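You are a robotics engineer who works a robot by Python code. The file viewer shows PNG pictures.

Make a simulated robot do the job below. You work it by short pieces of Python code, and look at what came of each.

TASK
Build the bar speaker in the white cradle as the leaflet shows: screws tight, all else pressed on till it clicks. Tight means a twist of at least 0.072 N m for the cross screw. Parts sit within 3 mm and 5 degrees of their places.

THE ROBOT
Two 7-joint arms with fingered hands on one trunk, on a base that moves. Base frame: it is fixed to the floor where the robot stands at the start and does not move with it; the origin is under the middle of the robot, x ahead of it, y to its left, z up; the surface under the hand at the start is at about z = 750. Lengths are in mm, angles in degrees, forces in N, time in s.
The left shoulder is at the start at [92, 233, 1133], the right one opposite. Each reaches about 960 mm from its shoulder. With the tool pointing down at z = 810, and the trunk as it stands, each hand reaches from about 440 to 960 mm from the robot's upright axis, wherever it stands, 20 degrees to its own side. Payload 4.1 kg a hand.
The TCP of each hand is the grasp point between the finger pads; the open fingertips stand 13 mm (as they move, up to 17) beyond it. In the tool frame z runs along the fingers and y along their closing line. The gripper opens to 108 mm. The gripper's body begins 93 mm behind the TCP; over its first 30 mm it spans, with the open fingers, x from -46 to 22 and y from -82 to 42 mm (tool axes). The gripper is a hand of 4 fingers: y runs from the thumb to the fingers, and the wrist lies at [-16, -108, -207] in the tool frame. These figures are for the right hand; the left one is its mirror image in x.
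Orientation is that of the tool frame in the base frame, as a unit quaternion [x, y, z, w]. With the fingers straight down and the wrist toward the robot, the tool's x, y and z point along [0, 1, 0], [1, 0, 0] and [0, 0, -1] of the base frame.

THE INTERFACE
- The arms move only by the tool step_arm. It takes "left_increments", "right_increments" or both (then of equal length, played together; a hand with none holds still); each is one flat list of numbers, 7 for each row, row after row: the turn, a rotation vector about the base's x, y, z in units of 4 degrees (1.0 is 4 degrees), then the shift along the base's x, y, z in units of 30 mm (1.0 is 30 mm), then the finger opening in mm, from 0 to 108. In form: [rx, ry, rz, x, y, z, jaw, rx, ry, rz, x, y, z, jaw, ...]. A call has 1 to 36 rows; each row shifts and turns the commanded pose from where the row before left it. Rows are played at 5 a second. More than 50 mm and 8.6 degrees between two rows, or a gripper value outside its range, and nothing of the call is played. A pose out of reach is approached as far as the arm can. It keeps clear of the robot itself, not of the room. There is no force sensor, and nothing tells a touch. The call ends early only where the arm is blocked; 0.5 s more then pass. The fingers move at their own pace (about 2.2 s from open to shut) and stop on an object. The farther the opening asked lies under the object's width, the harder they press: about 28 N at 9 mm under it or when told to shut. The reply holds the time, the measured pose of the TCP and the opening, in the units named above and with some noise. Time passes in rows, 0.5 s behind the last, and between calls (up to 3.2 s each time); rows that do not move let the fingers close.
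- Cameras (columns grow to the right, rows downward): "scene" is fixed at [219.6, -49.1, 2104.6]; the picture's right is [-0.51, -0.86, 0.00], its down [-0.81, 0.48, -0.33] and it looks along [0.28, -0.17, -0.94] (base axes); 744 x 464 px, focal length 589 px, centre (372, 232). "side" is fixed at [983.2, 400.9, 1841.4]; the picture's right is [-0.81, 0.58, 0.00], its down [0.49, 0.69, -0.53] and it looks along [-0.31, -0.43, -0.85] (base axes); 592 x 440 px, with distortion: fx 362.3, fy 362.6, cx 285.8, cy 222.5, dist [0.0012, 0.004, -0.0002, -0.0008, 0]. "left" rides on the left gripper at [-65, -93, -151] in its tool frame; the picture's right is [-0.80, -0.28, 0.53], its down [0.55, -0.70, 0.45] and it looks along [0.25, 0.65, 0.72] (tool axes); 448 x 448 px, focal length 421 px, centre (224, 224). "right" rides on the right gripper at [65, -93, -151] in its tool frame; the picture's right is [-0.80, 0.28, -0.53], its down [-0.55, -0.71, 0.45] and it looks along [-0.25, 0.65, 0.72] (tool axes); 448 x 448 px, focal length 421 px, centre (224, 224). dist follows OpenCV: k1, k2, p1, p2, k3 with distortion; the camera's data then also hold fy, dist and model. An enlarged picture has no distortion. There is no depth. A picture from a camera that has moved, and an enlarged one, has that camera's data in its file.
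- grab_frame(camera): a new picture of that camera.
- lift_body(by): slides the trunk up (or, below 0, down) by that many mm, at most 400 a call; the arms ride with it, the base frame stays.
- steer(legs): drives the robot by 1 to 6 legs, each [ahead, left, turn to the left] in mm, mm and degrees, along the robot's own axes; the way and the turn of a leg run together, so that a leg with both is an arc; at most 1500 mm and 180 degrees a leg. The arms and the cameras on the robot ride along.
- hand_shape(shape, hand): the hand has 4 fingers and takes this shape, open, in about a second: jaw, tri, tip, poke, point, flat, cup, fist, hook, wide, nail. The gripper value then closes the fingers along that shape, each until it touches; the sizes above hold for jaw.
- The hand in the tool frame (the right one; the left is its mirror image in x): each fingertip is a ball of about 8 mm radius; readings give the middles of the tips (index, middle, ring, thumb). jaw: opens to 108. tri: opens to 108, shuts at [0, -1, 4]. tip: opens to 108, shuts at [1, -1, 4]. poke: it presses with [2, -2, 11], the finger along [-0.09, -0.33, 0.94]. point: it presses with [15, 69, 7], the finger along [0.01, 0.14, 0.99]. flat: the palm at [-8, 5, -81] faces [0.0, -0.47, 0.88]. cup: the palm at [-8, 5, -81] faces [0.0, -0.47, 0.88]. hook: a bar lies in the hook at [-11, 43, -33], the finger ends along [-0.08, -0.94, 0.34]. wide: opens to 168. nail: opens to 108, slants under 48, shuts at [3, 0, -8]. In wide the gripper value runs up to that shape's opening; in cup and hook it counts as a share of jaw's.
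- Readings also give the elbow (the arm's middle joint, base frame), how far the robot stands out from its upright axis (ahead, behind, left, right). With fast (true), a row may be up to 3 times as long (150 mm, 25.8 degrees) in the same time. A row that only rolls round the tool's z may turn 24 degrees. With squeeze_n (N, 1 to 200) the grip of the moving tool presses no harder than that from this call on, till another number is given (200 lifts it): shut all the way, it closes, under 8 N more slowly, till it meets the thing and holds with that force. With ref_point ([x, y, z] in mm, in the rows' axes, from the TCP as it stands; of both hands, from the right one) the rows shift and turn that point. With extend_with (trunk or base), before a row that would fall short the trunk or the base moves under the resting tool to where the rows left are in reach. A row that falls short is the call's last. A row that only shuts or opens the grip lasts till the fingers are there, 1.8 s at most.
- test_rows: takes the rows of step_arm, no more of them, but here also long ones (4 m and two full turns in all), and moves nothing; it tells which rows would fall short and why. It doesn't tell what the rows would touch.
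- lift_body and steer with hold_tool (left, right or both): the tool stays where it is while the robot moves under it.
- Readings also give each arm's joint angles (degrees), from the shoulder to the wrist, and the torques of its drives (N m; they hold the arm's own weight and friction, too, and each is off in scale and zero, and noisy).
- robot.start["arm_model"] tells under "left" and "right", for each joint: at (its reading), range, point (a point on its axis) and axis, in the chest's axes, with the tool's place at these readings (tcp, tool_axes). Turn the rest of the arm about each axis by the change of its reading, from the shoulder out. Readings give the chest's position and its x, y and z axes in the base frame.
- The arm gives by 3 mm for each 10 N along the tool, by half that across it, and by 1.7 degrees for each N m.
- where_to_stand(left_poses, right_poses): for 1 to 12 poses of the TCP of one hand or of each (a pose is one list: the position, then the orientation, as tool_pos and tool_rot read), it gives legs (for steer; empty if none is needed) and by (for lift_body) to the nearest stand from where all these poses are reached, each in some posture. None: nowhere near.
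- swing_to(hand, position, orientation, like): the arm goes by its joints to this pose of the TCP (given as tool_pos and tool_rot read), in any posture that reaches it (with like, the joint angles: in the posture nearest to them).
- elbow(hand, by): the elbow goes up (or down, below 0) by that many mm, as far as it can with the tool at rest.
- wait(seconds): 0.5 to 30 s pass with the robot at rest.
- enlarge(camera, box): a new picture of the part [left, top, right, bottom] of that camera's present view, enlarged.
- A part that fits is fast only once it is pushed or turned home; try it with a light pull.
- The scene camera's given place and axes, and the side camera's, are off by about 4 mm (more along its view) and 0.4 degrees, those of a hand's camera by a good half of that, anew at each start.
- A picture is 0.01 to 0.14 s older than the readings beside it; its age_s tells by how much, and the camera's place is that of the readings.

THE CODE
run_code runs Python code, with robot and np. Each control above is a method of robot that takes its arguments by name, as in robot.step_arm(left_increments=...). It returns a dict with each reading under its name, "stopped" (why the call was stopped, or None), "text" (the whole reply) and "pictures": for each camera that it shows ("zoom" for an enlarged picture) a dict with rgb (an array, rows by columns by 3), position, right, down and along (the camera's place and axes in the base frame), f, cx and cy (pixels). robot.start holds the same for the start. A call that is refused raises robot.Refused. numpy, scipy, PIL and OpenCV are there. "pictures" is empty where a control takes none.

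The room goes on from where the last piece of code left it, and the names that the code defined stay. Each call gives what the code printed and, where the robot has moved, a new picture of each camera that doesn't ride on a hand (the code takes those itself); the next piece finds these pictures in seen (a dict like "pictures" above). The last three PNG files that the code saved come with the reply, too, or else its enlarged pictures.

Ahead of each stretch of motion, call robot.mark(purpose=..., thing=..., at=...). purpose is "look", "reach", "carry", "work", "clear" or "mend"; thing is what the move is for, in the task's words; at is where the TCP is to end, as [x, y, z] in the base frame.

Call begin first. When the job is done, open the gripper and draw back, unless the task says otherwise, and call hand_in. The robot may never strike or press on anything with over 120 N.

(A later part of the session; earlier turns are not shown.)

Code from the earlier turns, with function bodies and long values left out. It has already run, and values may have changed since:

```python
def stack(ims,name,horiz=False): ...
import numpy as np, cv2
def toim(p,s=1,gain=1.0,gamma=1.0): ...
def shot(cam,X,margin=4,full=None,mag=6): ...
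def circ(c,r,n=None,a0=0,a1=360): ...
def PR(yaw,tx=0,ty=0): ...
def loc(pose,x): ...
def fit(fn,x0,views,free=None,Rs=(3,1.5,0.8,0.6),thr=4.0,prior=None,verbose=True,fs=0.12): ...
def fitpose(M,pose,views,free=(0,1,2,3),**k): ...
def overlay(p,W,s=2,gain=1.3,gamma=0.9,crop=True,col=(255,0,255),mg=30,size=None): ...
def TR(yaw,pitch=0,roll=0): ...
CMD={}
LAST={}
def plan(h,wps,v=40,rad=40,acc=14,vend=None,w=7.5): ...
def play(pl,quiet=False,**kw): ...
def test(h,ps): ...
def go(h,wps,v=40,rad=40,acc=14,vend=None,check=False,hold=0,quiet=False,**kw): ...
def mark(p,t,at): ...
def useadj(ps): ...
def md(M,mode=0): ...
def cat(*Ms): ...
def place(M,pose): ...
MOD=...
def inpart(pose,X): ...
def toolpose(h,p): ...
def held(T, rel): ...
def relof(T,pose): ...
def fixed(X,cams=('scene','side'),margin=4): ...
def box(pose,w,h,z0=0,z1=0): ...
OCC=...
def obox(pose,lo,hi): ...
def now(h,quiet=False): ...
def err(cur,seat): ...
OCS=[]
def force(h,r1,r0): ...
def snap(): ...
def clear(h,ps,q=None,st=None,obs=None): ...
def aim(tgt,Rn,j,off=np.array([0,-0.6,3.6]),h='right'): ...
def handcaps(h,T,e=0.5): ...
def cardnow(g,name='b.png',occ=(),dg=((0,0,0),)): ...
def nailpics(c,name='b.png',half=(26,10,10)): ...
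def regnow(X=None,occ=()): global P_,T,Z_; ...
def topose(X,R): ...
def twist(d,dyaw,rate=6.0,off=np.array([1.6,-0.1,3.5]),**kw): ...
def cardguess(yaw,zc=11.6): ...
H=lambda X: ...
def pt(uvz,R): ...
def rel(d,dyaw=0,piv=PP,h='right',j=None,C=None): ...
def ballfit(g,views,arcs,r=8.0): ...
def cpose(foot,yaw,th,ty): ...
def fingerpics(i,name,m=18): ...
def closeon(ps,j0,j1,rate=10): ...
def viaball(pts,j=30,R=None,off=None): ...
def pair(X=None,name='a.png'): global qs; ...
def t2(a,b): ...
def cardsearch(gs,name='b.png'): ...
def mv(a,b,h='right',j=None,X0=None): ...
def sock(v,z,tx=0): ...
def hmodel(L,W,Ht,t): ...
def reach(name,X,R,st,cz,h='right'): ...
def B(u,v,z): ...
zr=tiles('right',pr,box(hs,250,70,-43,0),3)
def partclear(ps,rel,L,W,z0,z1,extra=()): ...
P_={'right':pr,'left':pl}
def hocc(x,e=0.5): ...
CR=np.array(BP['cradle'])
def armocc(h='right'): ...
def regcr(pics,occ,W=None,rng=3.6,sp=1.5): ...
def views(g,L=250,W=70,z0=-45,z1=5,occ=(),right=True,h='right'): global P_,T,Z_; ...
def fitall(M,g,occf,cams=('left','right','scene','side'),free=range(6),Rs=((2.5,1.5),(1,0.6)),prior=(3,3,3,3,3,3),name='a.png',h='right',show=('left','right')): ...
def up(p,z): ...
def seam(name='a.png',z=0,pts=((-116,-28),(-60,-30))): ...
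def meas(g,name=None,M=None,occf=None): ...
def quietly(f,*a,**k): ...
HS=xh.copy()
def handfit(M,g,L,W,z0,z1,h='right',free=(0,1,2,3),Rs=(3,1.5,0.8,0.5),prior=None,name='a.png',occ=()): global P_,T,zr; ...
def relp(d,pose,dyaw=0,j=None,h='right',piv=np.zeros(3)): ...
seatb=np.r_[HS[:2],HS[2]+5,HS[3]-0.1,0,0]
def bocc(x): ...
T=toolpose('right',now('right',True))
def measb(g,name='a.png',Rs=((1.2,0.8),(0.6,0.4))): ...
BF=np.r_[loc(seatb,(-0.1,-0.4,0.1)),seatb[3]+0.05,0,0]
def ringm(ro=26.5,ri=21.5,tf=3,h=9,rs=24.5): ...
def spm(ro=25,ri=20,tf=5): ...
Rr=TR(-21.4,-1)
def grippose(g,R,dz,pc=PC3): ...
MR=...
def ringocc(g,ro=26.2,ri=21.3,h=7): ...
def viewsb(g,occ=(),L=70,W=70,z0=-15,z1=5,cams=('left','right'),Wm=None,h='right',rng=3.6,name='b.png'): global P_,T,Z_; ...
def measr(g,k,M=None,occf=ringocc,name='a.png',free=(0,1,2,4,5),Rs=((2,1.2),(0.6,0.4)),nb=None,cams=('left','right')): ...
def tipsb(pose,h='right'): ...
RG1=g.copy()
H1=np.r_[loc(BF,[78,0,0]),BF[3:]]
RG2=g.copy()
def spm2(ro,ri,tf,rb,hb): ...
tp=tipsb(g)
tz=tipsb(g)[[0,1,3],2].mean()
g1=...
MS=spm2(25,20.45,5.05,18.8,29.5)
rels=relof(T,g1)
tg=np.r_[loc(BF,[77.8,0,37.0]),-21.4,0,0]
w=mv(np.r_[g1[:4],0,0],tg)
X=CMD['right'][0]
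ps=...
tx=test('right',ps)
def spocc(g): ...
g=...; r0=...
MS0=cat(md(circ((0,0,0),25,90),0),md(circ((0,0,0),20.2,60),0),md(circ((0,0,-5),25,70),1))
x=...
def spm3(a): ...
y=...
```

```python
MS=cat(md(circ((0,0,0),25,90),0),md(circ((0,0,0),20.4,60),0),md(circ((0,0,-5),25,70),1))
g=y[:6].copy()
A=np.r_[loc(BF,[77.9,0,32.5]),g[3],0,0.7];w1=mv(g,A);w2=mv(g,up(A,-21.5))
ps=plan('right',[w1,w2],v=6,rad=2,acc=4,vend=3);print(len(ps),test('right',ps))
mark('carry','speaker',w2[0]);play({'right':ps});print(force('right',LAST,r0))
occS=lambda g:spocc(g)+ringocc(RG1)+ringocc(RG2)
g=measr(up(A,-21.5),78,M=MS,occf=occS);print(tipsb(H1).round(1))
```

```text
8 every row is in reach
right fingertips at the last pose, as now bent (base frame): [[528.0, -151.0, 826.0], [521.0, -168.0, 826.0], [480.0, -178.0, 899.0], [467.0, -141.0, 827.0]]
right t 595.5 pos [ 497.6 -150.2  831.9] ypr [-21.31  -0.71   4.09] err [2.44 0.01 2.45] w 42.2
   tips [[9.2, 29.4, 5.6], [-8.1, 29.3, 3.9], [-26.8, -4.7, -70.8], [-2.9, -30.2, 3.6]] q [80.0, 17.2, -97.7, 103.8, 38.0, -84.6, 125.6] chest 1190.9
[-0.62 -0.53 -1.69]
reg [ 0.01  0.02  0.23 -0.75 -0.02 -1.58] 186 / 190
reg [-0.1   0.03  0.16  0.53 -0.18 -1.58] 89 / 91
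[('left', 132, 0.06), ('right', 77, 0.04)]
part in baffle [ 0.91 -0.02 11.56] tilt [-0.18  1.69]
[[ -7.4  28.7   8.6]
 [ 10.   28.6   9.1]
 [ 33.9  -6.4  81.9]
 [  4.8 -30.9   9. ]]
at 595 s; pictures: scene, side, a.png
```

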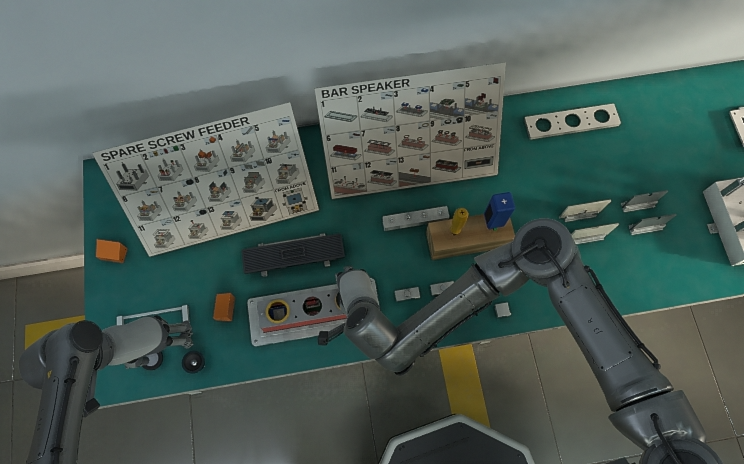

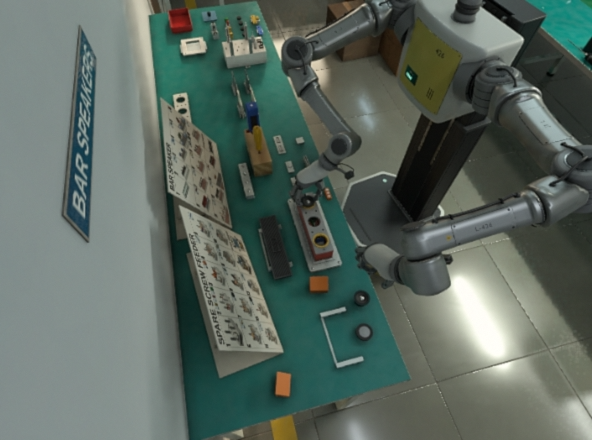

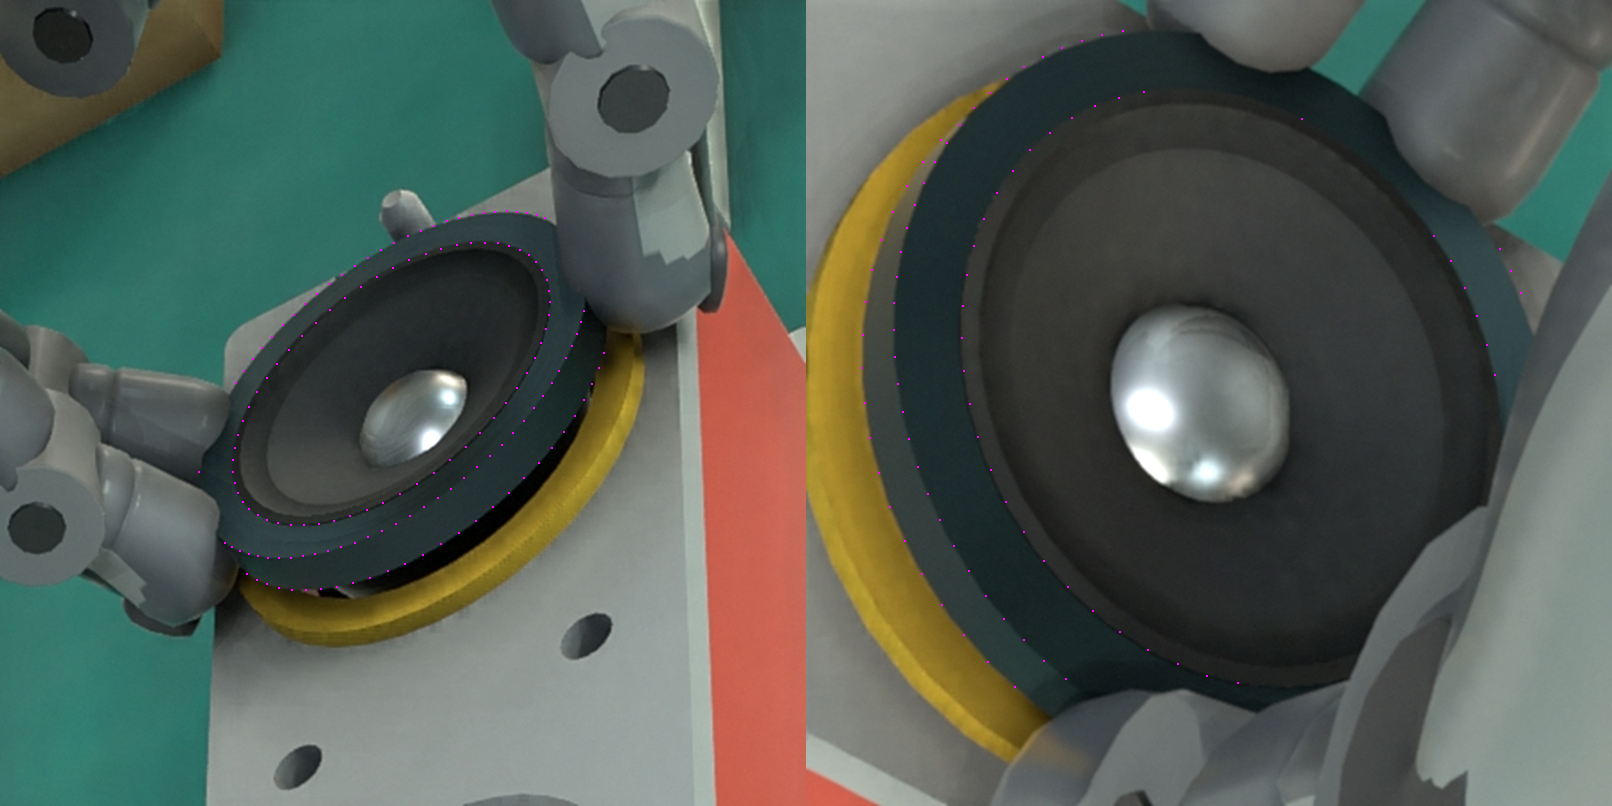

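```python
w=relp([-1.2,0,-0.6],g)
mark('clear','speaker',w[0])
play({'right':[w,w,(w[0],w[1],54),(w[0],w[1],54)]})
seatS=lambda u:np.r_[loc(BF,[u,0,7.5]),-21.4,0,0]
g=measr(seatS(78),78,M=MS,occf=occS);print(tipsb(H1).round(1))
```

```text
right t 597.5 pos [ 498.1 -149.2  830.1] ypr [-21.31  -0.62   4.16] err [ 2.5  -0.11  1.25] w 54.1
   tips [[10.5, 34.7, 4.6], [-10.0, 35.2, 3.7], [-27.7, -7.4, -61.7], [-3.6, -35.0, 2.7]] q [79.9, 17.0, -97.7, 103.5, 38.0, -84.5, 125.5] chest 1190.8
reg [ 0.03  0.02  0.23 -0.75 -0.17 -1.54] 189 / 191
reg [-0.1   0.03  0.17  0.15 -0.16 -0.2 ] 92 / 95
[('left', 157, 0.07), ('right', 103, 0.07)]
part in baffle [-0.59 -1.1   7.58] tilt [-0.26  0.12]
[[-10.   34.2   8.1]
 [ 10.5  34.7   7.5]
 [ 32.8  -8.7  71. ]
 [  4.2 -35.5   8.2]]
at 597 s; pictures: scene, side, a.png
```

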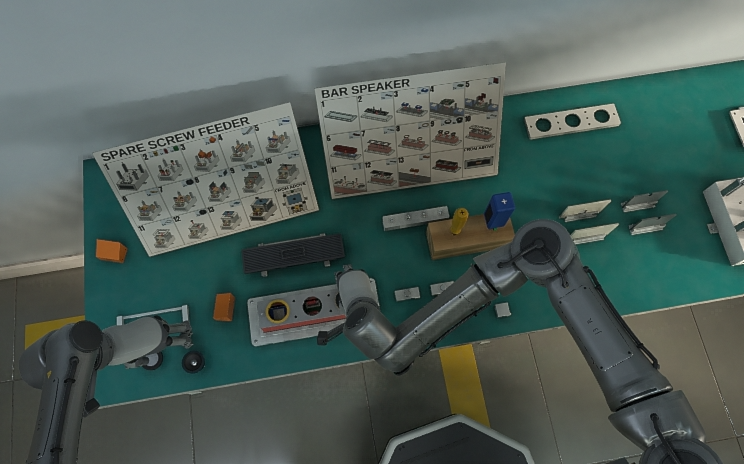

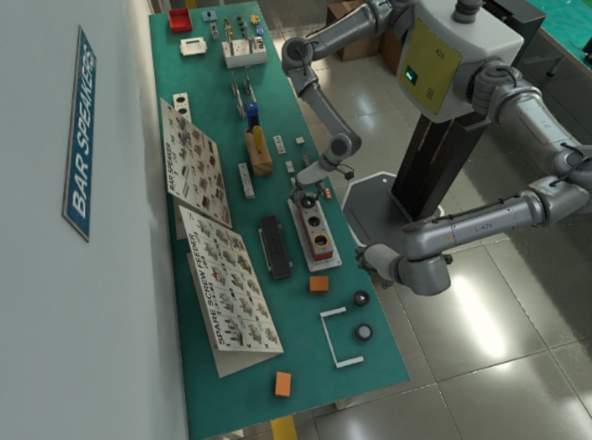

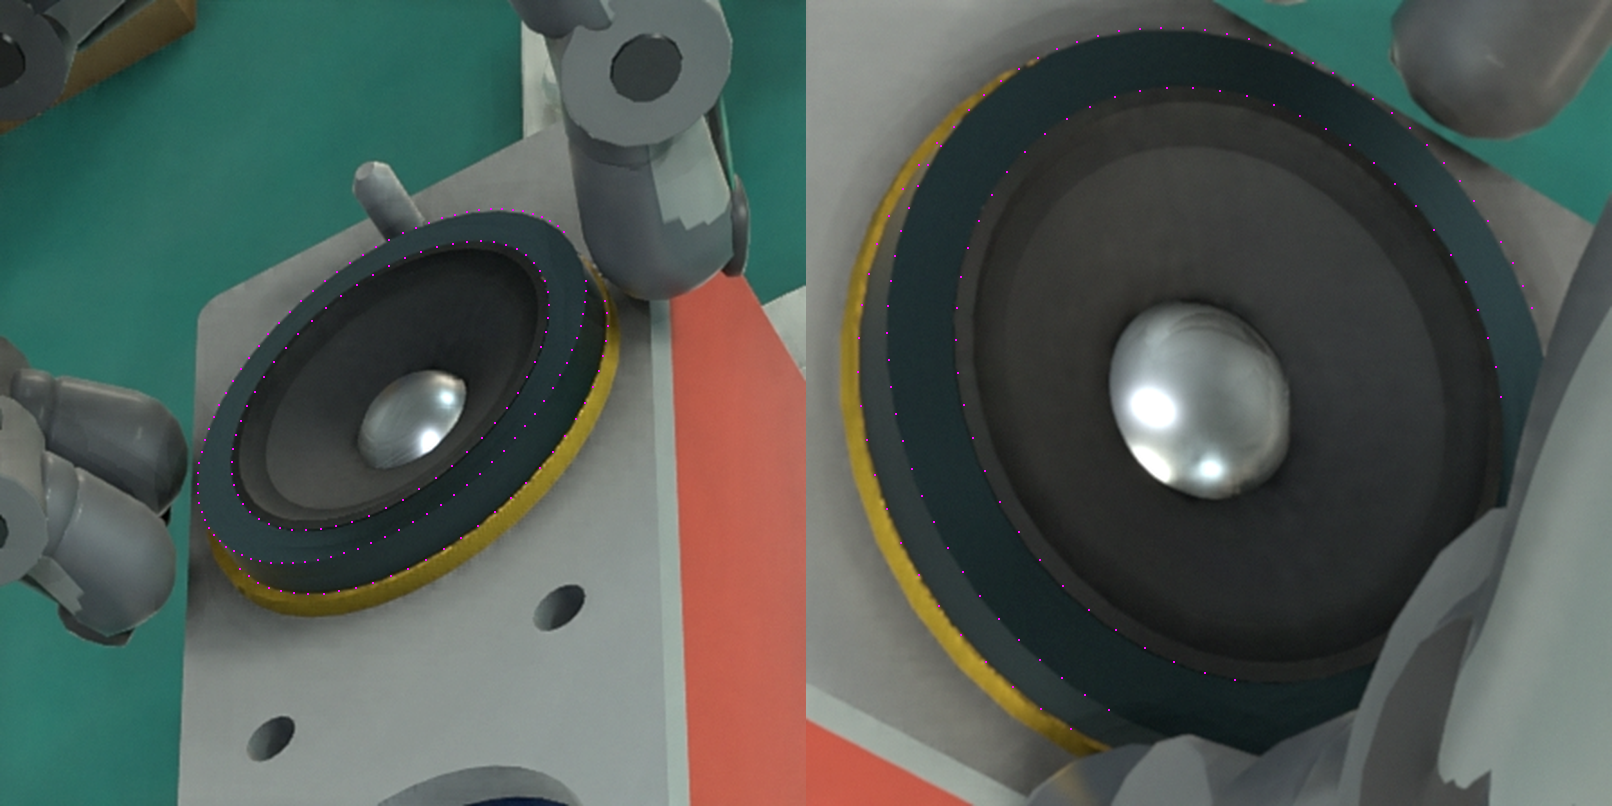

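```python
w1=relp([0,2.6,0],g)
Rp=TR(-21.4,-1,0.4)
w=aim(loc(H1,[0,0,20]),Rp,28,off=np.array([-0.5,-0.6,3.5]))
ps=[w1,w1,(w[0]+[0,0,1],w[1],54),(w[0]+[0,0,1],w[1],44),(w[0]+[0,0,1],w[1],34),w,w]
ps+=[(w[0]-[0,0,d],w[1],28) for d in (3,5.5,8,10,10)]
print(test('right',ps))
mark('work','speaker',w[0]-[0,0,4]);r0=dict(LAST)
play({'right':ps},squeeze_n=200);print(force('right',LAST,r0))
g=measr(seatS(78),78,M=MS,occf=occS);print(tipsb(H1).round(1))
```

```text
every row is in reach
right fingertips at the last pose, as now bent (base frame): [[535.0, -151.0, 827.0], [528.0, -170.0, 827.0], [480.0, -170.0, 892.0], [465.0, -138.0, 828.0]]
right t 601.4 pos [ 499.  -148.3  838.2] ypr [-21.35  -0.77   0.72] err [1.89 0.   7.36] w 30.3
   tips [[8.7, 21.0, 4.1], [-9.5, 21.1, 4.2], [-27.4, -6.9, -59.6], [-1.1, -21.0, 1.4]] q [81.4, 15.4, -97.0, 101.8, 41.4, -86.8, 122.8] chest 1192.7
[ -1.41   2.76 -13.69]
reg [-0.05  0.07  0.3  -0.36 -0.05 -1.77] 190 / 191
reg [-0.12  0.04  0.24  1.81  0.25 -0.27] 92 / 95
[('left', 99, 0.07), ('right', 84, 0.07)]
part in baffle [-0.86 -1.31  7.66] tilt [-0.19  0.14]
[[ -9.4  21.6  15.3]
 [  8.8  21.7  15. ]
 [ 27.3  -7.2  78.2]
 [  0.4 -20.5  17.3]]
at 601 s; pictures: scene, side, a.png
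```

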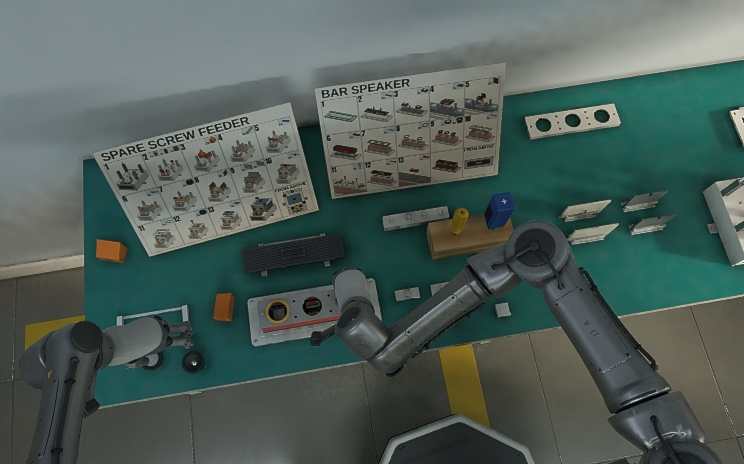

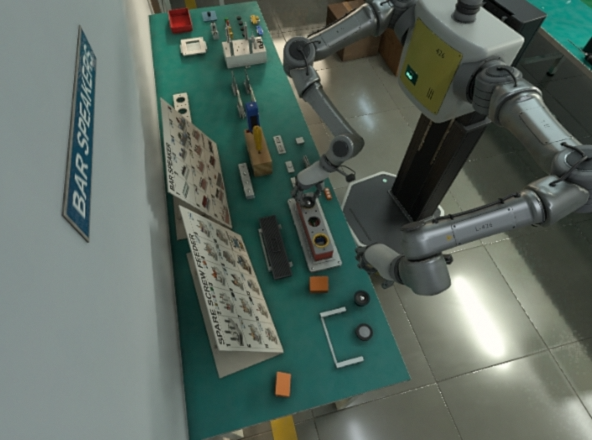

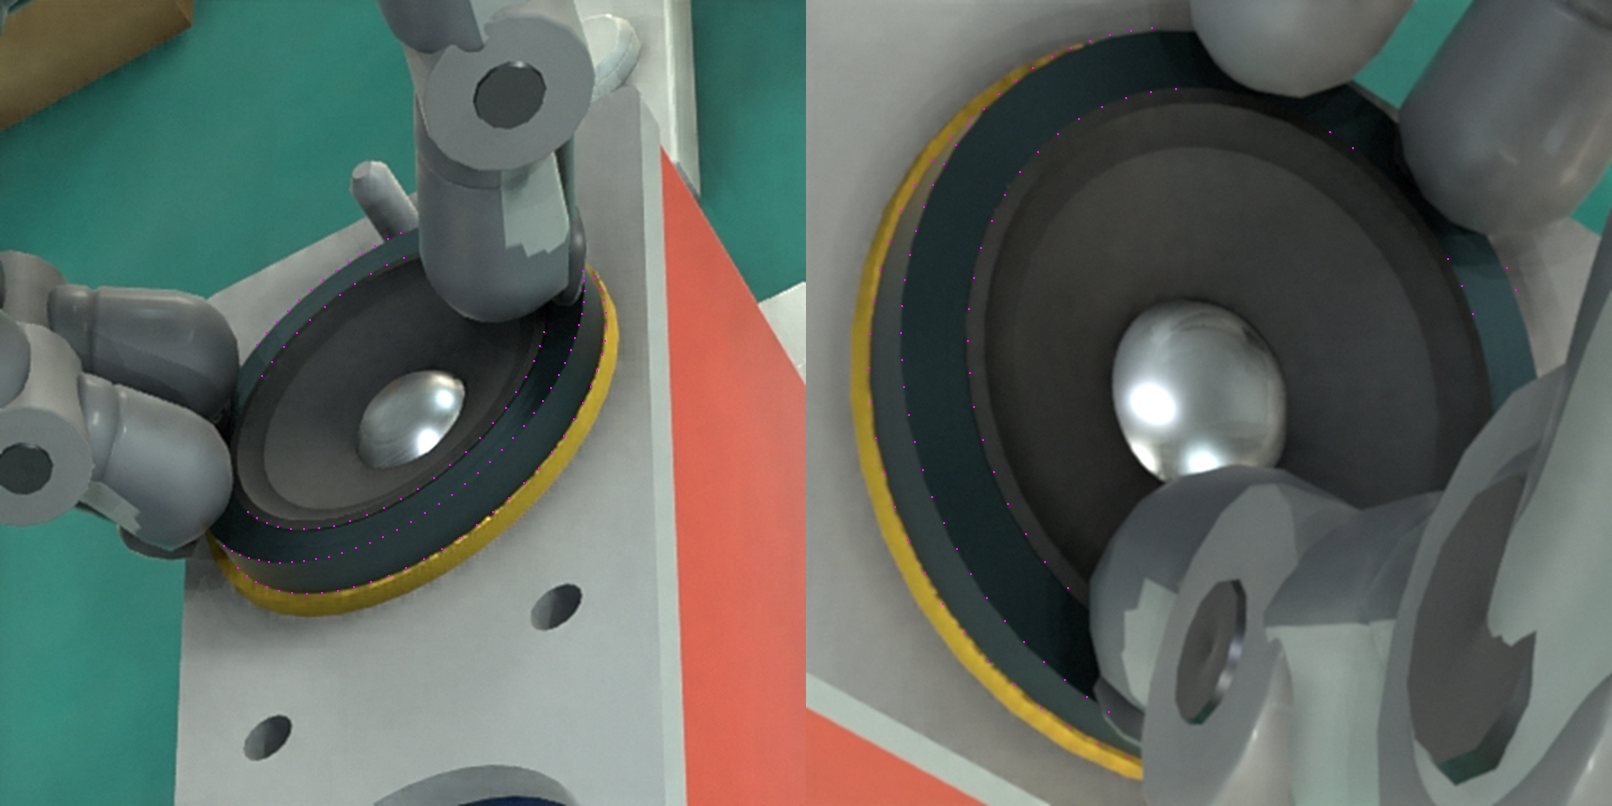

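```python
SR=g.copy()
spL=np.array([562.94,210.59,780.0,-21.4,0,0]);Rl=TR(-21.4,-1,0)
PL3=np.array([0,-0.5,3.6])
Xl=grippose(spL,Rl,14,PL3)+PR(-21.4)@[0,-1.5,0]
pl_=plan('left',[(Xl+[0,0,50],Rl,62),(Xl,Rl,62)],v=30,rad=30,vend=4)
X=CMD['right'][0]
pr_=plan('right',[(X+[0,0,50],None,34),(B(170,490,905),Rr,60)],v=30,rad=35)
t1=test('left',pl_);t2_=test('right',pr_);print(t1,t2_,len(pl_),len(pr_));clear('left',pl_)
if t1.startswith('every row') and t2_.startswith('every row'):
    mark('reach','speaker',Xl);play({'left':pl_,'right':pr_})
    g=handfit(MS,spL,60,60,-30,5,h='left',free=(0,1,2))
    toim(P_['left'],2,1.4).save('b.png')
```

```text
every row is in reach
left fingertips at the last pose, as now bent (base frame): [[596.0, 187.0, 793.0], [603.0, 206.0, 793.0], [563.0, 239.0, 857.0], [524.0, 230.0, 793.0]] every row is in reach
right fingertips at the last pose, as now bent (base frame): [[419.0, -336.0, 902.0], [412.0, -353.0, 902.0], [377.0, -359.0, 965.0], [376.0, -330.0, 903.0]] 17 10
clear {'yellow': (588, 4, 16), 'blue': (658, 4, 15), 'leaf1': (241, 5, 16), 'leaf2': (460, 5, 16)} q [ 34.  87. -73. 108.  33. -22.  60.] err 0.0 margin 36 elbow [ 210.  415. 1176.]
left t 605.9 pos [561.7 209.8 796.1] ypr [-21.35  -0.83  -0.01] err [-0.25 -1.18 -1.51] w 61.6
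   tips [[-9.2, 39.0, 4.1], [9.8, 39.2, 4.2], [27.0, -7.1, -59.4], [4.5, -39.2, 2.6]] q [46.2, 88.7, -89.9, 106.5, 21.3, -16.8, 74.9] chest 1193.8
right t 605.9 pos [ 394.9 -335.8  906.4] ypr [-21.19  -0.86   0.24] err [0.64 1.19 1.4 ] w 58.4
   tips [[8.2, 37.7, 4.0], [-8.7, 37.0, 3.5], [-27.6, -8.4, -60.2], [-3.8, -38.4, 3.2]] q [80.1, 48.0, -99.2, 138.5, 35.3, -91.2, 124.8] chest 1193.8
[562.93 210.71 780.51 -21.4    0.     0.  ] inliers [(126, 220, 0.03)]
moved [-0.11 -0.05  0.51  0.    0.    0.  ]
tips in part [[10.3, 37.1, 12.3], [-8.7, 37.3, 12.2], [-25.8, -9.7, 75.3], [-3.4, -41.1, 12.9]]
at 606 s; pictures: scene, side, a.png, b.png
```

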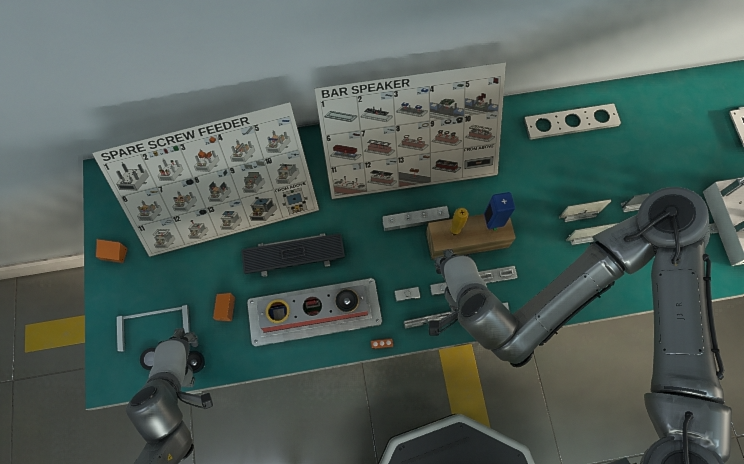

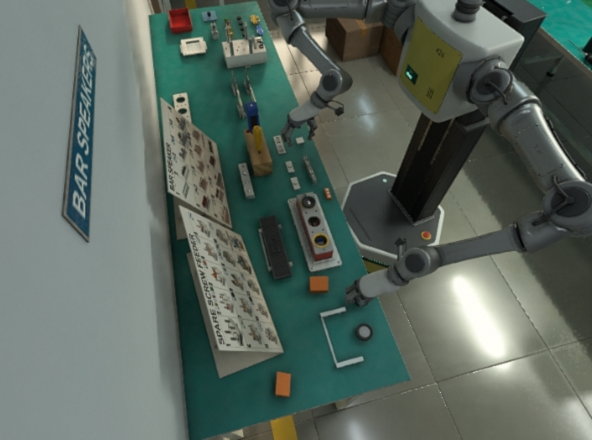

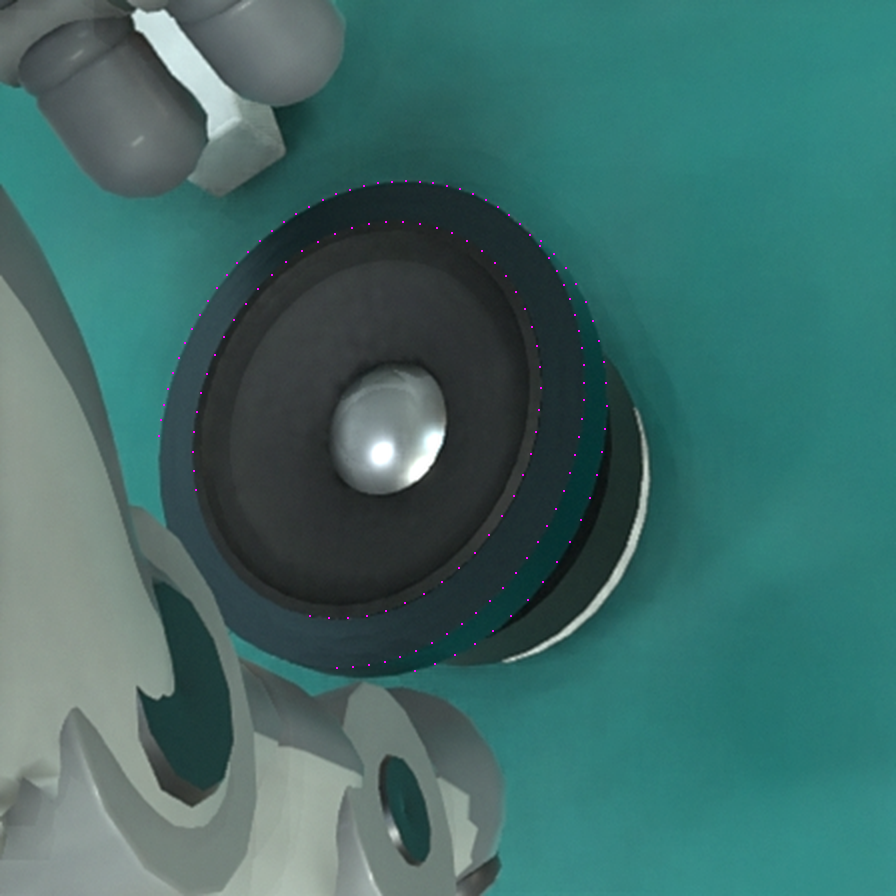

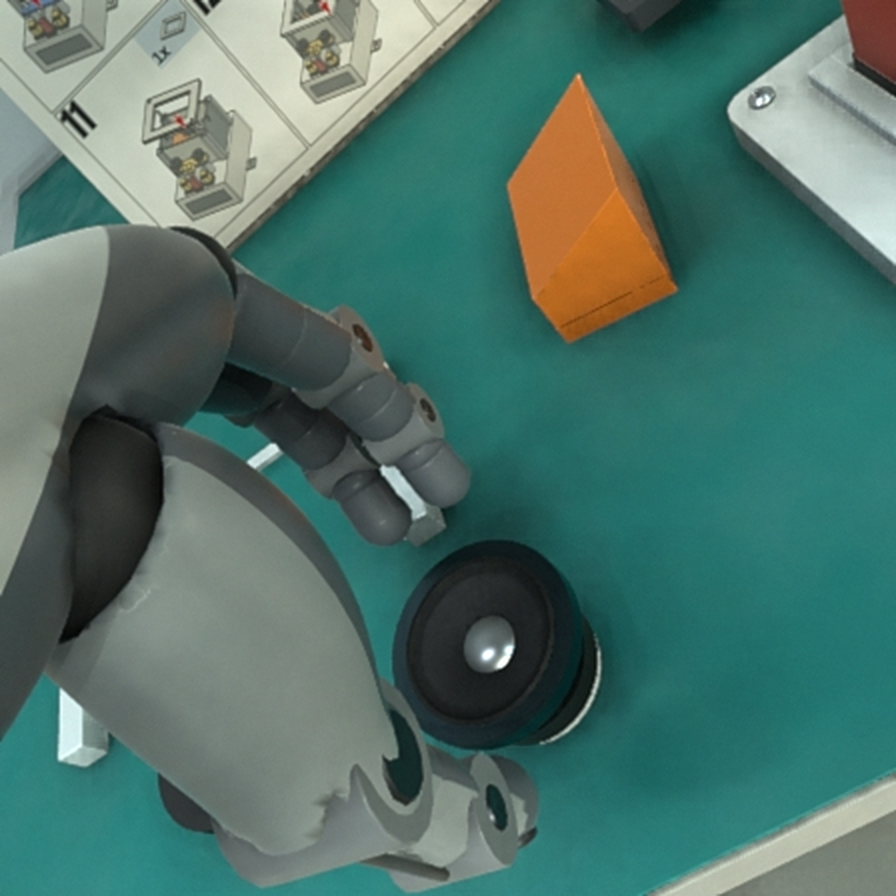

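```python
def fixb(occ=(),name='c.png',parts=()):
    fx=fixed(box(CR,305,115,-16,60));ims=[]
    for v_,nm in zip(fx,('scene','side')):
        OCC[:]=list(occ);b=fitpose(MOD['baffle'],BF,[v_],(0,1,3),Rs=(1.5,0.8,0.5),verbose=False)
        OCC[:]=hocc(HS)+[obox(BF,(-120,-30,-5),(120,30,0))];c=fitpose(MOD['cradle'],CR,[v_],(0,1,3),Rs=(1.5,0.8,0.5),verbose=False);OCC[:]=[]
        print(nm,'baffle vs nominal seat',err(b,seatb).round(2),'cradle',err(c,np.array(CR)).round(2))
        for M,p in parts:
            x=fitpose(M,p,[v_],(0,1),Rs=(1.5,0.8,0.5),verbose=False);print('    part',inpart(b,x[:3]).round(2))
print(err(BF,seatb))
fixb(ringocc(RG1)+ringocc(RG2)+spocc(SR),parts=[(MR,RG1),(MS,SR)])
tp=tipsb(g,'left')
w=relp([-0.3-tp[:2,0].mean()*0.8,-1.4-(tp[:2,1].mean()+tp[3,1])/2,-2.4-tp[[0,1,3],2].mean()],g,h='left')
print(w[0]-CMD['left'][0])
mark('reach','speaker',w[0])
go('left',[w],v=8,vend=3)
g=handfit(MS,g,60,60,-30,5,h='left',free=(0,1,2),Rs=(2,1.2,0.8,0.5),name=None)
tz=tipsb(g,'left')[[0,1,3],2].mean();print(tz)
if -3.6<tz<-1.3:
    play({'left':[(w[0],w[1],25)]*3},squeeze_n=6)
    g1=handfit(MS,g,60,60,-30,5,h='left',free=(0,1,2),Rs=(2,1.2,0.8,0.5))
```

```text
[-0.1  -0.4   0.1   0.05  0.    0.  ]
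scene baffle vs nominal seat [ 0.29 -0.98  0.1  -0.69  0.    0.  ] cradle [-0.   -0.05  0.    0.01  0.    0.  ]
    part [-76.77   0.54   2.51]
    part [77.25 -1.22  7.66]
side baffle vs nominal seat [ 0.24 -0.64  0.1  -0.7   0.    0.  ] cradle [ 0.08  0.09  0.   -0.02  0.    0.  ]
    part [-76.82   0.53   2.51]
    part [77.02 -0.93  7.66]
[  0.86   0.7  -14.86]
left t 606.9 pos [561.4 212.4 781. ] ypr [-21.35  -0.83  -0.01] err [-1.41  0.73 -1.74] w 61.6
   tips [[-9.2, 39.0, 4.1], [9.8, 39.2, 4.2], [27.0, -7.1, -59.4], [4.5, -39.2, 2.6]] q [43.7, 87.1, -88.1, 104.5, 19.4, -16.3, 75.8] chest 1193.8
[561.59 212.16 780.12 -21.4    0.     0.  ] inliers [(108, 220, 0.03)]
moved [-0.86 -1.77 -0.38  0.    0.    0.  ]
tips in part [[8.9, 37.7, -2.3], [-10.1, 37.9, -2.3], [-27.2, -9.3, 60.7], [-4.7, -40.6, -1.8]]
-2.1274095424046586
left t 608.5 pos [561.3 212.5 780.8] ypr [-21.35  -0.83  -0.01] err [-1.51  0.83 -1.94] w 44.6
   tips [[-9.8, 29.2, 4.2], [10.1, 28.6, 4.7], [27.4, -7.6, -67.1], [3.5, -30.4, 3.8]] q [43.7, 87.1, -88.2, 104.5, 19.4, -16.3, 75.8] chest 1193.8
[559.9  212.29 780.64 -21.4    0.     0.  ] inliers [(73, 220, 0.03)]
moved [ 0.5  -1.62  0.52  0.    0.    0.  ]
tips in part [[8.9, 29.5, -3.2], [-11.0, 28.9, -3.7], [-28.1, -8.3, 67.6], [-4.3, -30.2, -3.6]]
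at 609 s; pictures: scene, side, a.png
```

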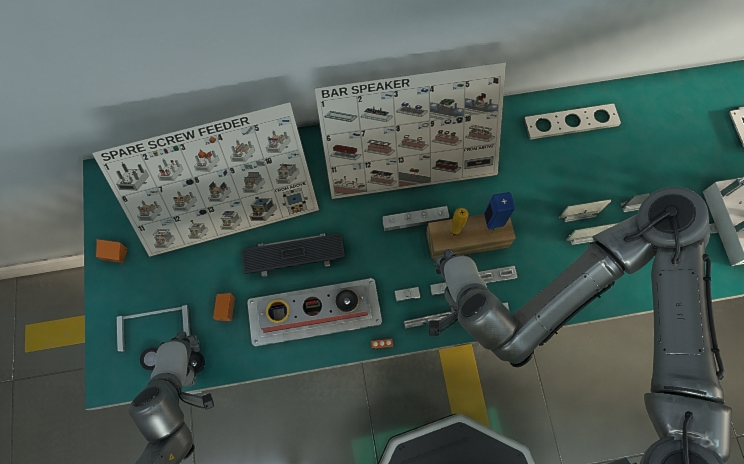

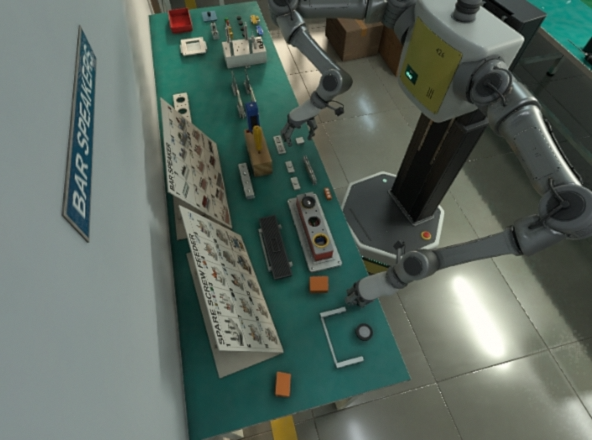

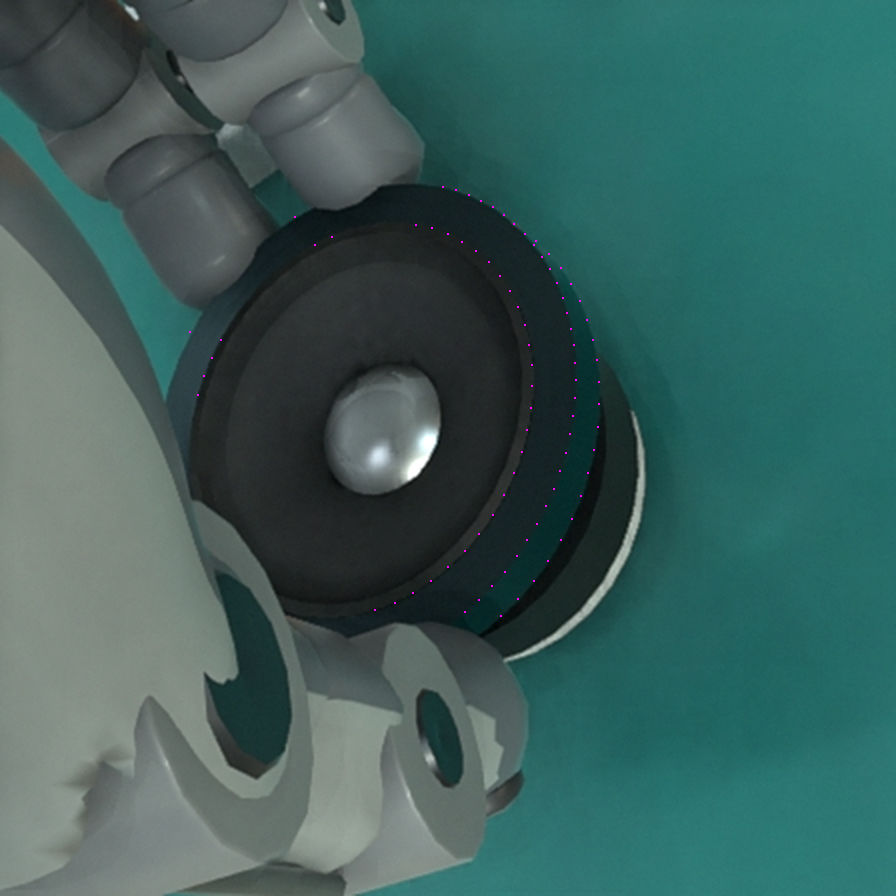

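```python
fx=fixed(box(CR,305,115,-16,60));OCC[:]=ringocc(RG1)+ringocc(RG2)+spocc(SR)
BF0=BF.copy();BF=fitpose(MOD['baffle'],BF,fx,(0,1,3),Rs=(1.5,0.8,0.5));OCC[:]=[];print(err(BF,seatb))
RG1=fitpose(MR,RG1,fx,(0,1),Rs=(1.5,0.8,0.5));SR=fitpose(MS,SR,fx,(0,1),Rs=(1.5,0.8,0.5));print(inpart(BF,RG1[:3]),inpart(BF,SR[:3]))
RG2[:2]=loc(BF,[77.8,0,0])[:2]
rels=relof(T,g1)
tg=np.r_[RG1[:2],BF[2]+36.5,-21.4,0,0]
w=mv(np.r_[g1[:4],0,0],tg,h='left')
X=CMD['left'][0]
ps=plan('left',[(X+[0,0,40],None,None),(np.r_[X[:2]+0.25*(w[0]-X)[:2],w[0][2]+18],None,None),(w[0]+[0,0,18],w[1],None),w],v=40,rad=35,vend=4)
tx=test('left',ps);print(tx,len(ps));clear('left',ps)
print([np.round(p[0]).tolist() for p in ps])
if tx.startswith('every row'):
    mark('carry','speaker',w[0]);play({'left':ps});r0=dict(LAST)
    g=handfit(MS,held(toolpose('left',now('left',True)),rels),60,60,-30,5,h='left',free=(0,1,2,4,5),Rs=(2,1.2,0.8,0.5),prior=(3,3,3,3,3,3))
    toim(P_['left'],2,1.3).save('b.png')
```

```text
[526.55 -76.15 818.17 -21.9    0.     0.  ] inliers [(191, 452, 0.08), (143, 452, 0.22)]
[ 0.25 -0.92  0.1  -0.69  0.    0.  ]
[555.75  -5.13 820.68 -21.4   -0.28   0.21] inliers [(173, 260, 0.1), (134, 260, 0.16)]
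[ 497.11 -147.36  825.83  -21.4    -0.19    0.14] inliers [(43, 220, 0.37), (108, 220, 0.14)]
[-76.78   0.6    2.51] [77.05 -0.76  7.66]
every row is in reach
left fingertips at the last pose, as now bent (base frame): [[581.0, -25.0, 852.0], [588.0, -7.0, 852.0], [560.0, 22.0, 924.0], [530.0, 9.0, 852.0]] 11
clear {'yellow': (380, 4, 10), 'blue': (446, 4, 10), 'leaf1': (206, 5, 10), 'leaf2': (287, 5, 10)} q [ 54.  71. -80. 121.  30. -52.  76.] err 0.0 margin 23 elbow [ 309.  341. 1155.]
[[563.0, 212.0, 796.0], [563.0, 208.0, 821.0], [562.0, 185.0, 849.0], [562.0, 153.0, 869.0], [561.0, 116.0, 875.0], [560.0, 78.0, 875.0], [560.0, 46.0, 875.0], [559.0, 20.0, 875.0], [559.0, -0.0, 874.0], [559.0, -6.0, 864.0], [559.0, -6.0, 857.0]]
left t 611.1 pos [558.2  -6.8 856.9] ypr [-21.35  -0.83  -0.01] err [-0.46 -1.05  0.12] w 43.8
   tips [[-9.8, 29.2, 4.2], [10.1, 28.6, 4.7], [27.3, -5.2, -71.0], [3.5, -30.4, 3.8]] q [63.7, 73.5, -92.5, 121.8, 27.2, -48.0, 83.1] chest 1192.2
[558.09  -7.14 854.75 -21.6    0.51   0.72] inliers [(74, 220, 0.02)]
moved [ 0.1   0.32 -0.56  0.    0.51  0.72]
tips in part [[8.9, 29.1, -2.8], [-11.0, 28.5, -3.5], [-28.9, -5.6, 71.9], [-4.4, -30.5, -2.8]]
at 611 s; pictures: scene, side, a.png, b.png
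```

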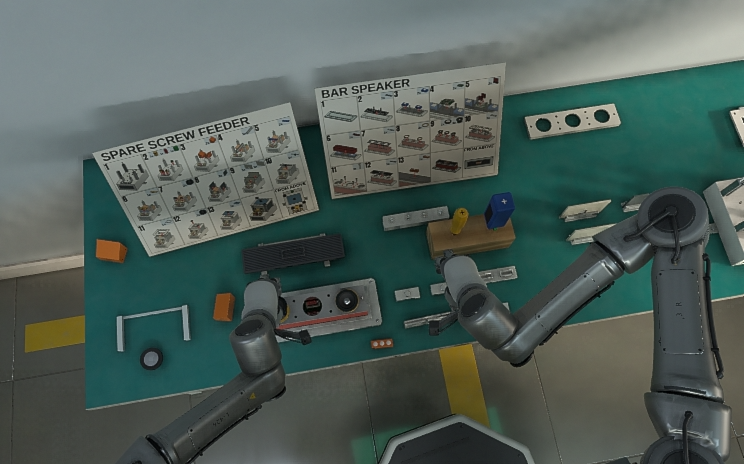

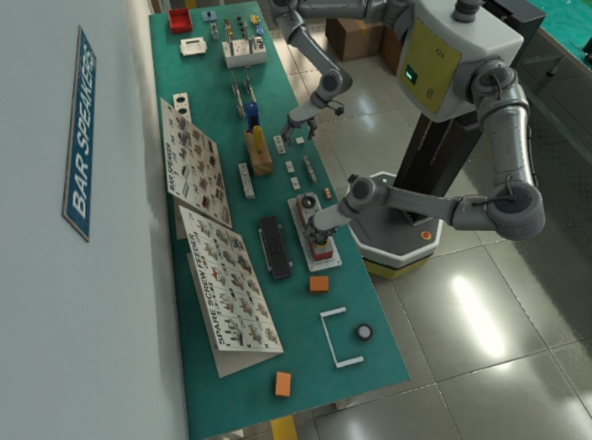

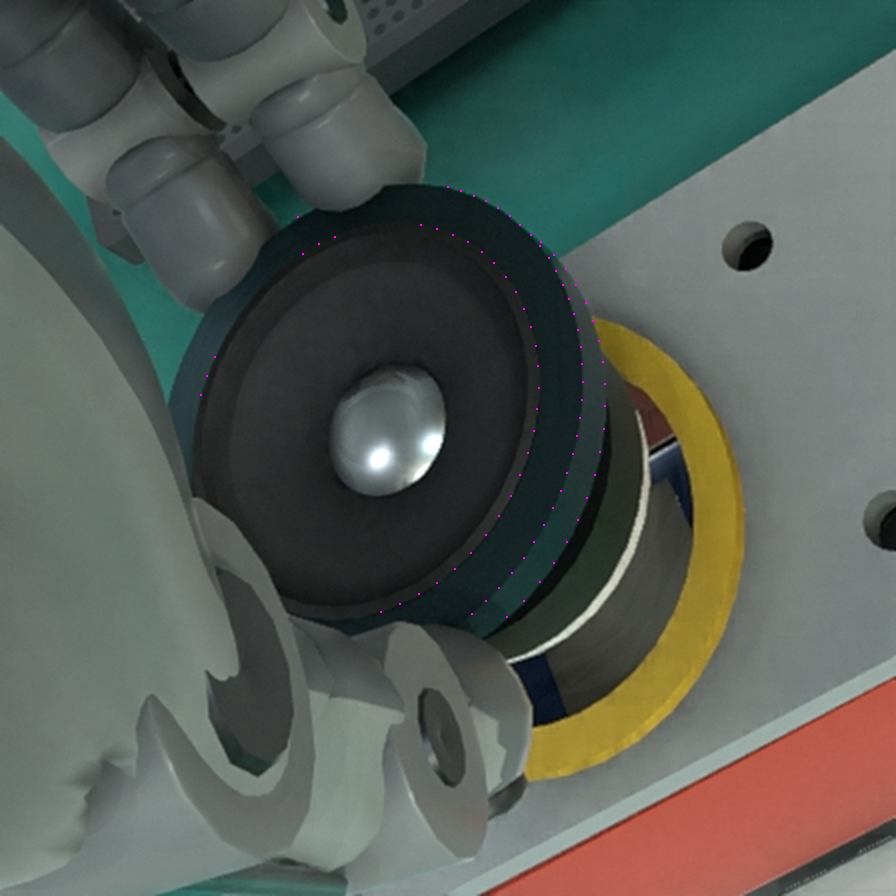

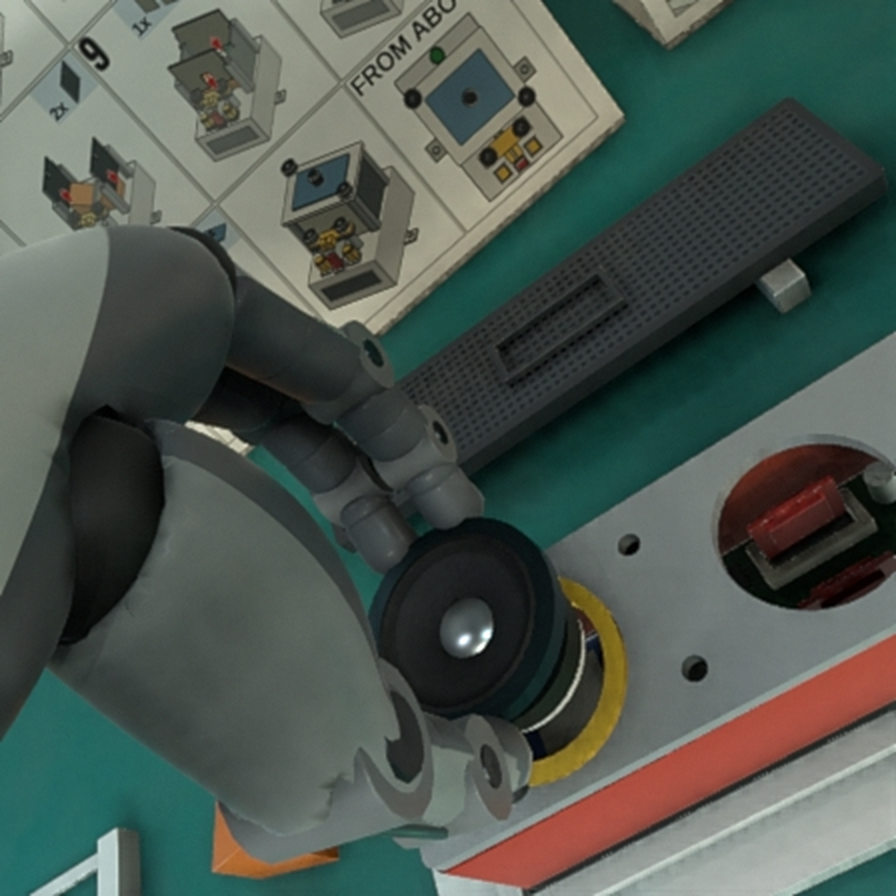

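```python
def measl(g,k,M,occ,extra=(),name='a.png',free=(0,1,2,4,5),Rs=((2,1.2),(0.6,0.4)),fixedcams=('side',),h='left',nb='b.png',prior=(3,3,3,3,3,3)):
    Wm=np.vstack([place(MOD['baffle'],BF)]+[place(m,p) for m,p in extra])
    viewsb(g,occ,cams=(h,),Wm=Wm,h=h,name=nb);Z_['right' if h=='left' else 'left']=None
    x=fitall(M,g,lambda x:[],cams=(h,),free=free,Rs=Rs,name=name,show=(h,),h=h,prior=prior);print('part in baffle',(inpart(BF,x[:3])-[k,0,0]).round(2),'tilt',x[4:].round(2))
    if fixedcams:
        Z_['fixed']=fixed(box(g,60,60,-30,5))
        y=fitall(M,x,lambda x:[],cams=(h,)+tuple(fixedcams),free=free,Rs=Rs[-1:],name=None,h=h,prior=prior);print('with fixed',(inpart(BF,y[:3])-[k,0,0]).round(2),'tilt',y[4:].round(2))
    return x
MS4=cat(MS,md(circ((0,0,-24.8),19.9,60),1))
g=measl(g,-76.8,MS4,spocc(g)+[obox(RG1,(-26,-18,-2.4),(26,18,-0.2)),obox(RG1,(-18,-26,-2.4),(18,26,-0.2))],extra=[(MR[:190-0][MR[:190,2]>-1],RG1)]);print(tipsb(g,'left').round(1))
```

```text
reg [-0.    0.04  0.1  -0.29 -0.08 -0.  ] 124 / 124
[('left', 94, 0.03)]
part in baffle [ 1.19  3.38 36.32] tilt [0.63 0.16]
[('left', 92, 0.03), ('side', 45, 0.16)]
with fixed [ 1.36  3.1  36.87] tilt [0.63 0.08]
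[[  8.9  29.   -2.7]
 [-11.   28.3  -3.2]
 [-28.2  -5.6  72.4]
 [ -4.3 -30.6  -2.4]]
at 611 s; pictures: b.png, a.png
```

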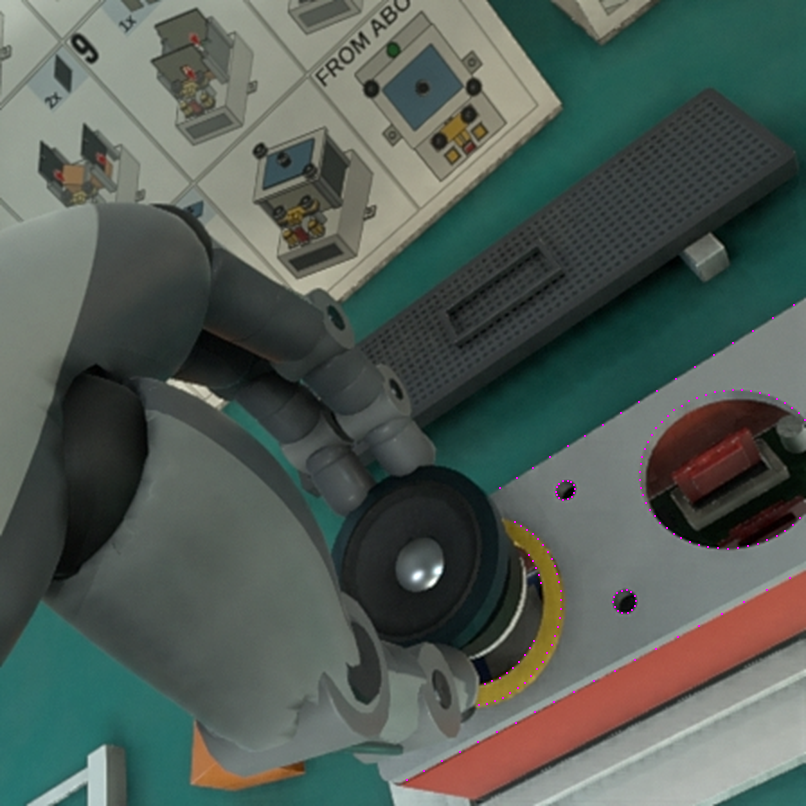

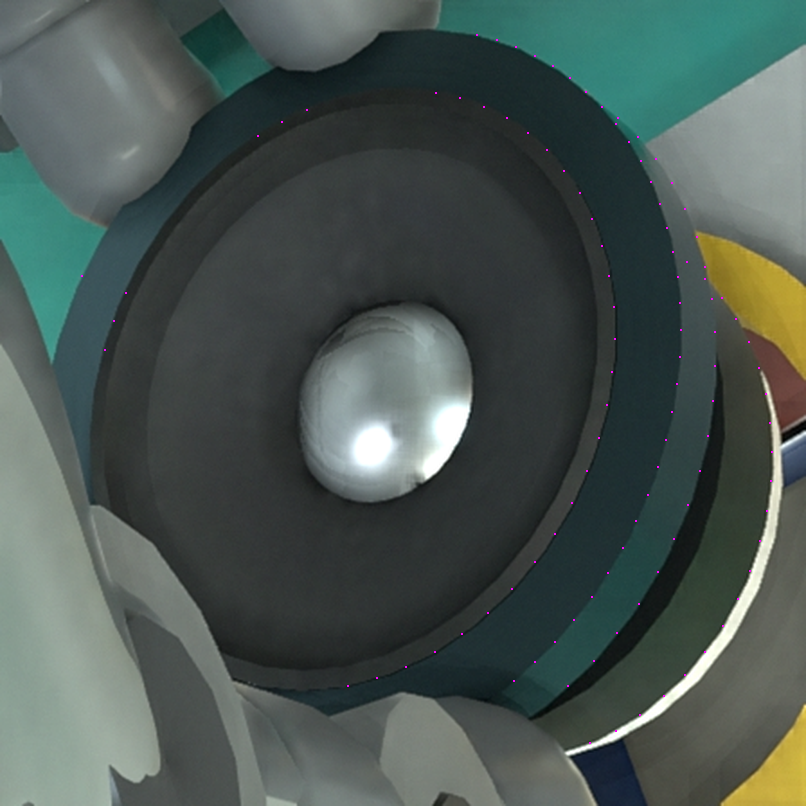

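```python
occL=lambda g:spocc(g)+[obox(RG1,(-26,-18,-2.4),(26,18,-0.2)),obox(RG1,(-18,-26,-2.4),(18,26,-0.2))];exL=[(MR[:190][MR[:190,2]>-1],RG1)]
g=g+np.r_[PR(-21.4)@[0.08,-0.14,0.25],0,0,0]
A=np.r_[RG1[:2],BF[2]+33.0,g[3],0,0];w1=mv(g,A,h='left')
mark('carry','speaker',w1[0]-[0,0,21]);go('left',[w1],v=3,vend=2,quiet=True)
g=measl(A,-76.8,MS4,occL(A),extra=exL,nb=None)
e=inpart(RG1,loc(g,[0,0,-25]));print(e)
if np.hypot(*e[:2])<1.6:
    A=np.r_[RG1[:2]+PR(-21.4)[:2,:2]@[-0.3,-0.2],BF[2]+11.6,g[3],0,0];w2=mv(g,A,h='left');w1=mv(g,up(A,19),h='left')
    ps=plan('left',[w1,w2],v=6,rad=2,acc=4,vend=3)
    play({'left':ps});print(force('left',LAST,r0))
    g=measl(A,-76.8,MS,occL(A),extra=exL,nb=None)
```

```text
reg [0. 0. 0. 0. 0. 0.] 114 / 121
[('left', 89, 0.04)]
part in baffle [-0.79  0.46 32.76] tilt [0.08 0.22]
[('left', 88, 0.04), ('side', 46, 0.14)]
with fixed [-0.58  0.27 33.26] tilt [ 0.26 -0.01]
[-0.92 -0.12  5.24]
left t 613.1 pos [556.4  -3.6 832.1] ypr [-21.44  -0.06  -0.32] err [-0.04  0.44  0.06] w 43.8
   tips [[-9.8, 29.2, 4.2], [10.1, 28.6, 4.7], [27.3, -5.2, -71.0], [3.5, -30.4, 3.8]] q [60.7, 72.1, -92.3, 119.6, 25.0, -46.5, 83.6] chest 1192.2
[-0.42 -3.07  2.44]
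reg [ 0.02  0.01  0.02  0.61  0.61 -1.83] 117 / 120
[('left', 73, 0.03)]
part in baffle [-0.27  0.44 10.33] tilt [0.06 0.08]
[('left', 72, 0.04), ('side', 24, 0.18)]
with fixed [-0.   -0.02 11.12] tilt [-0.28 -0.09]
at 613 s; pictures: scene, side, a.png
```

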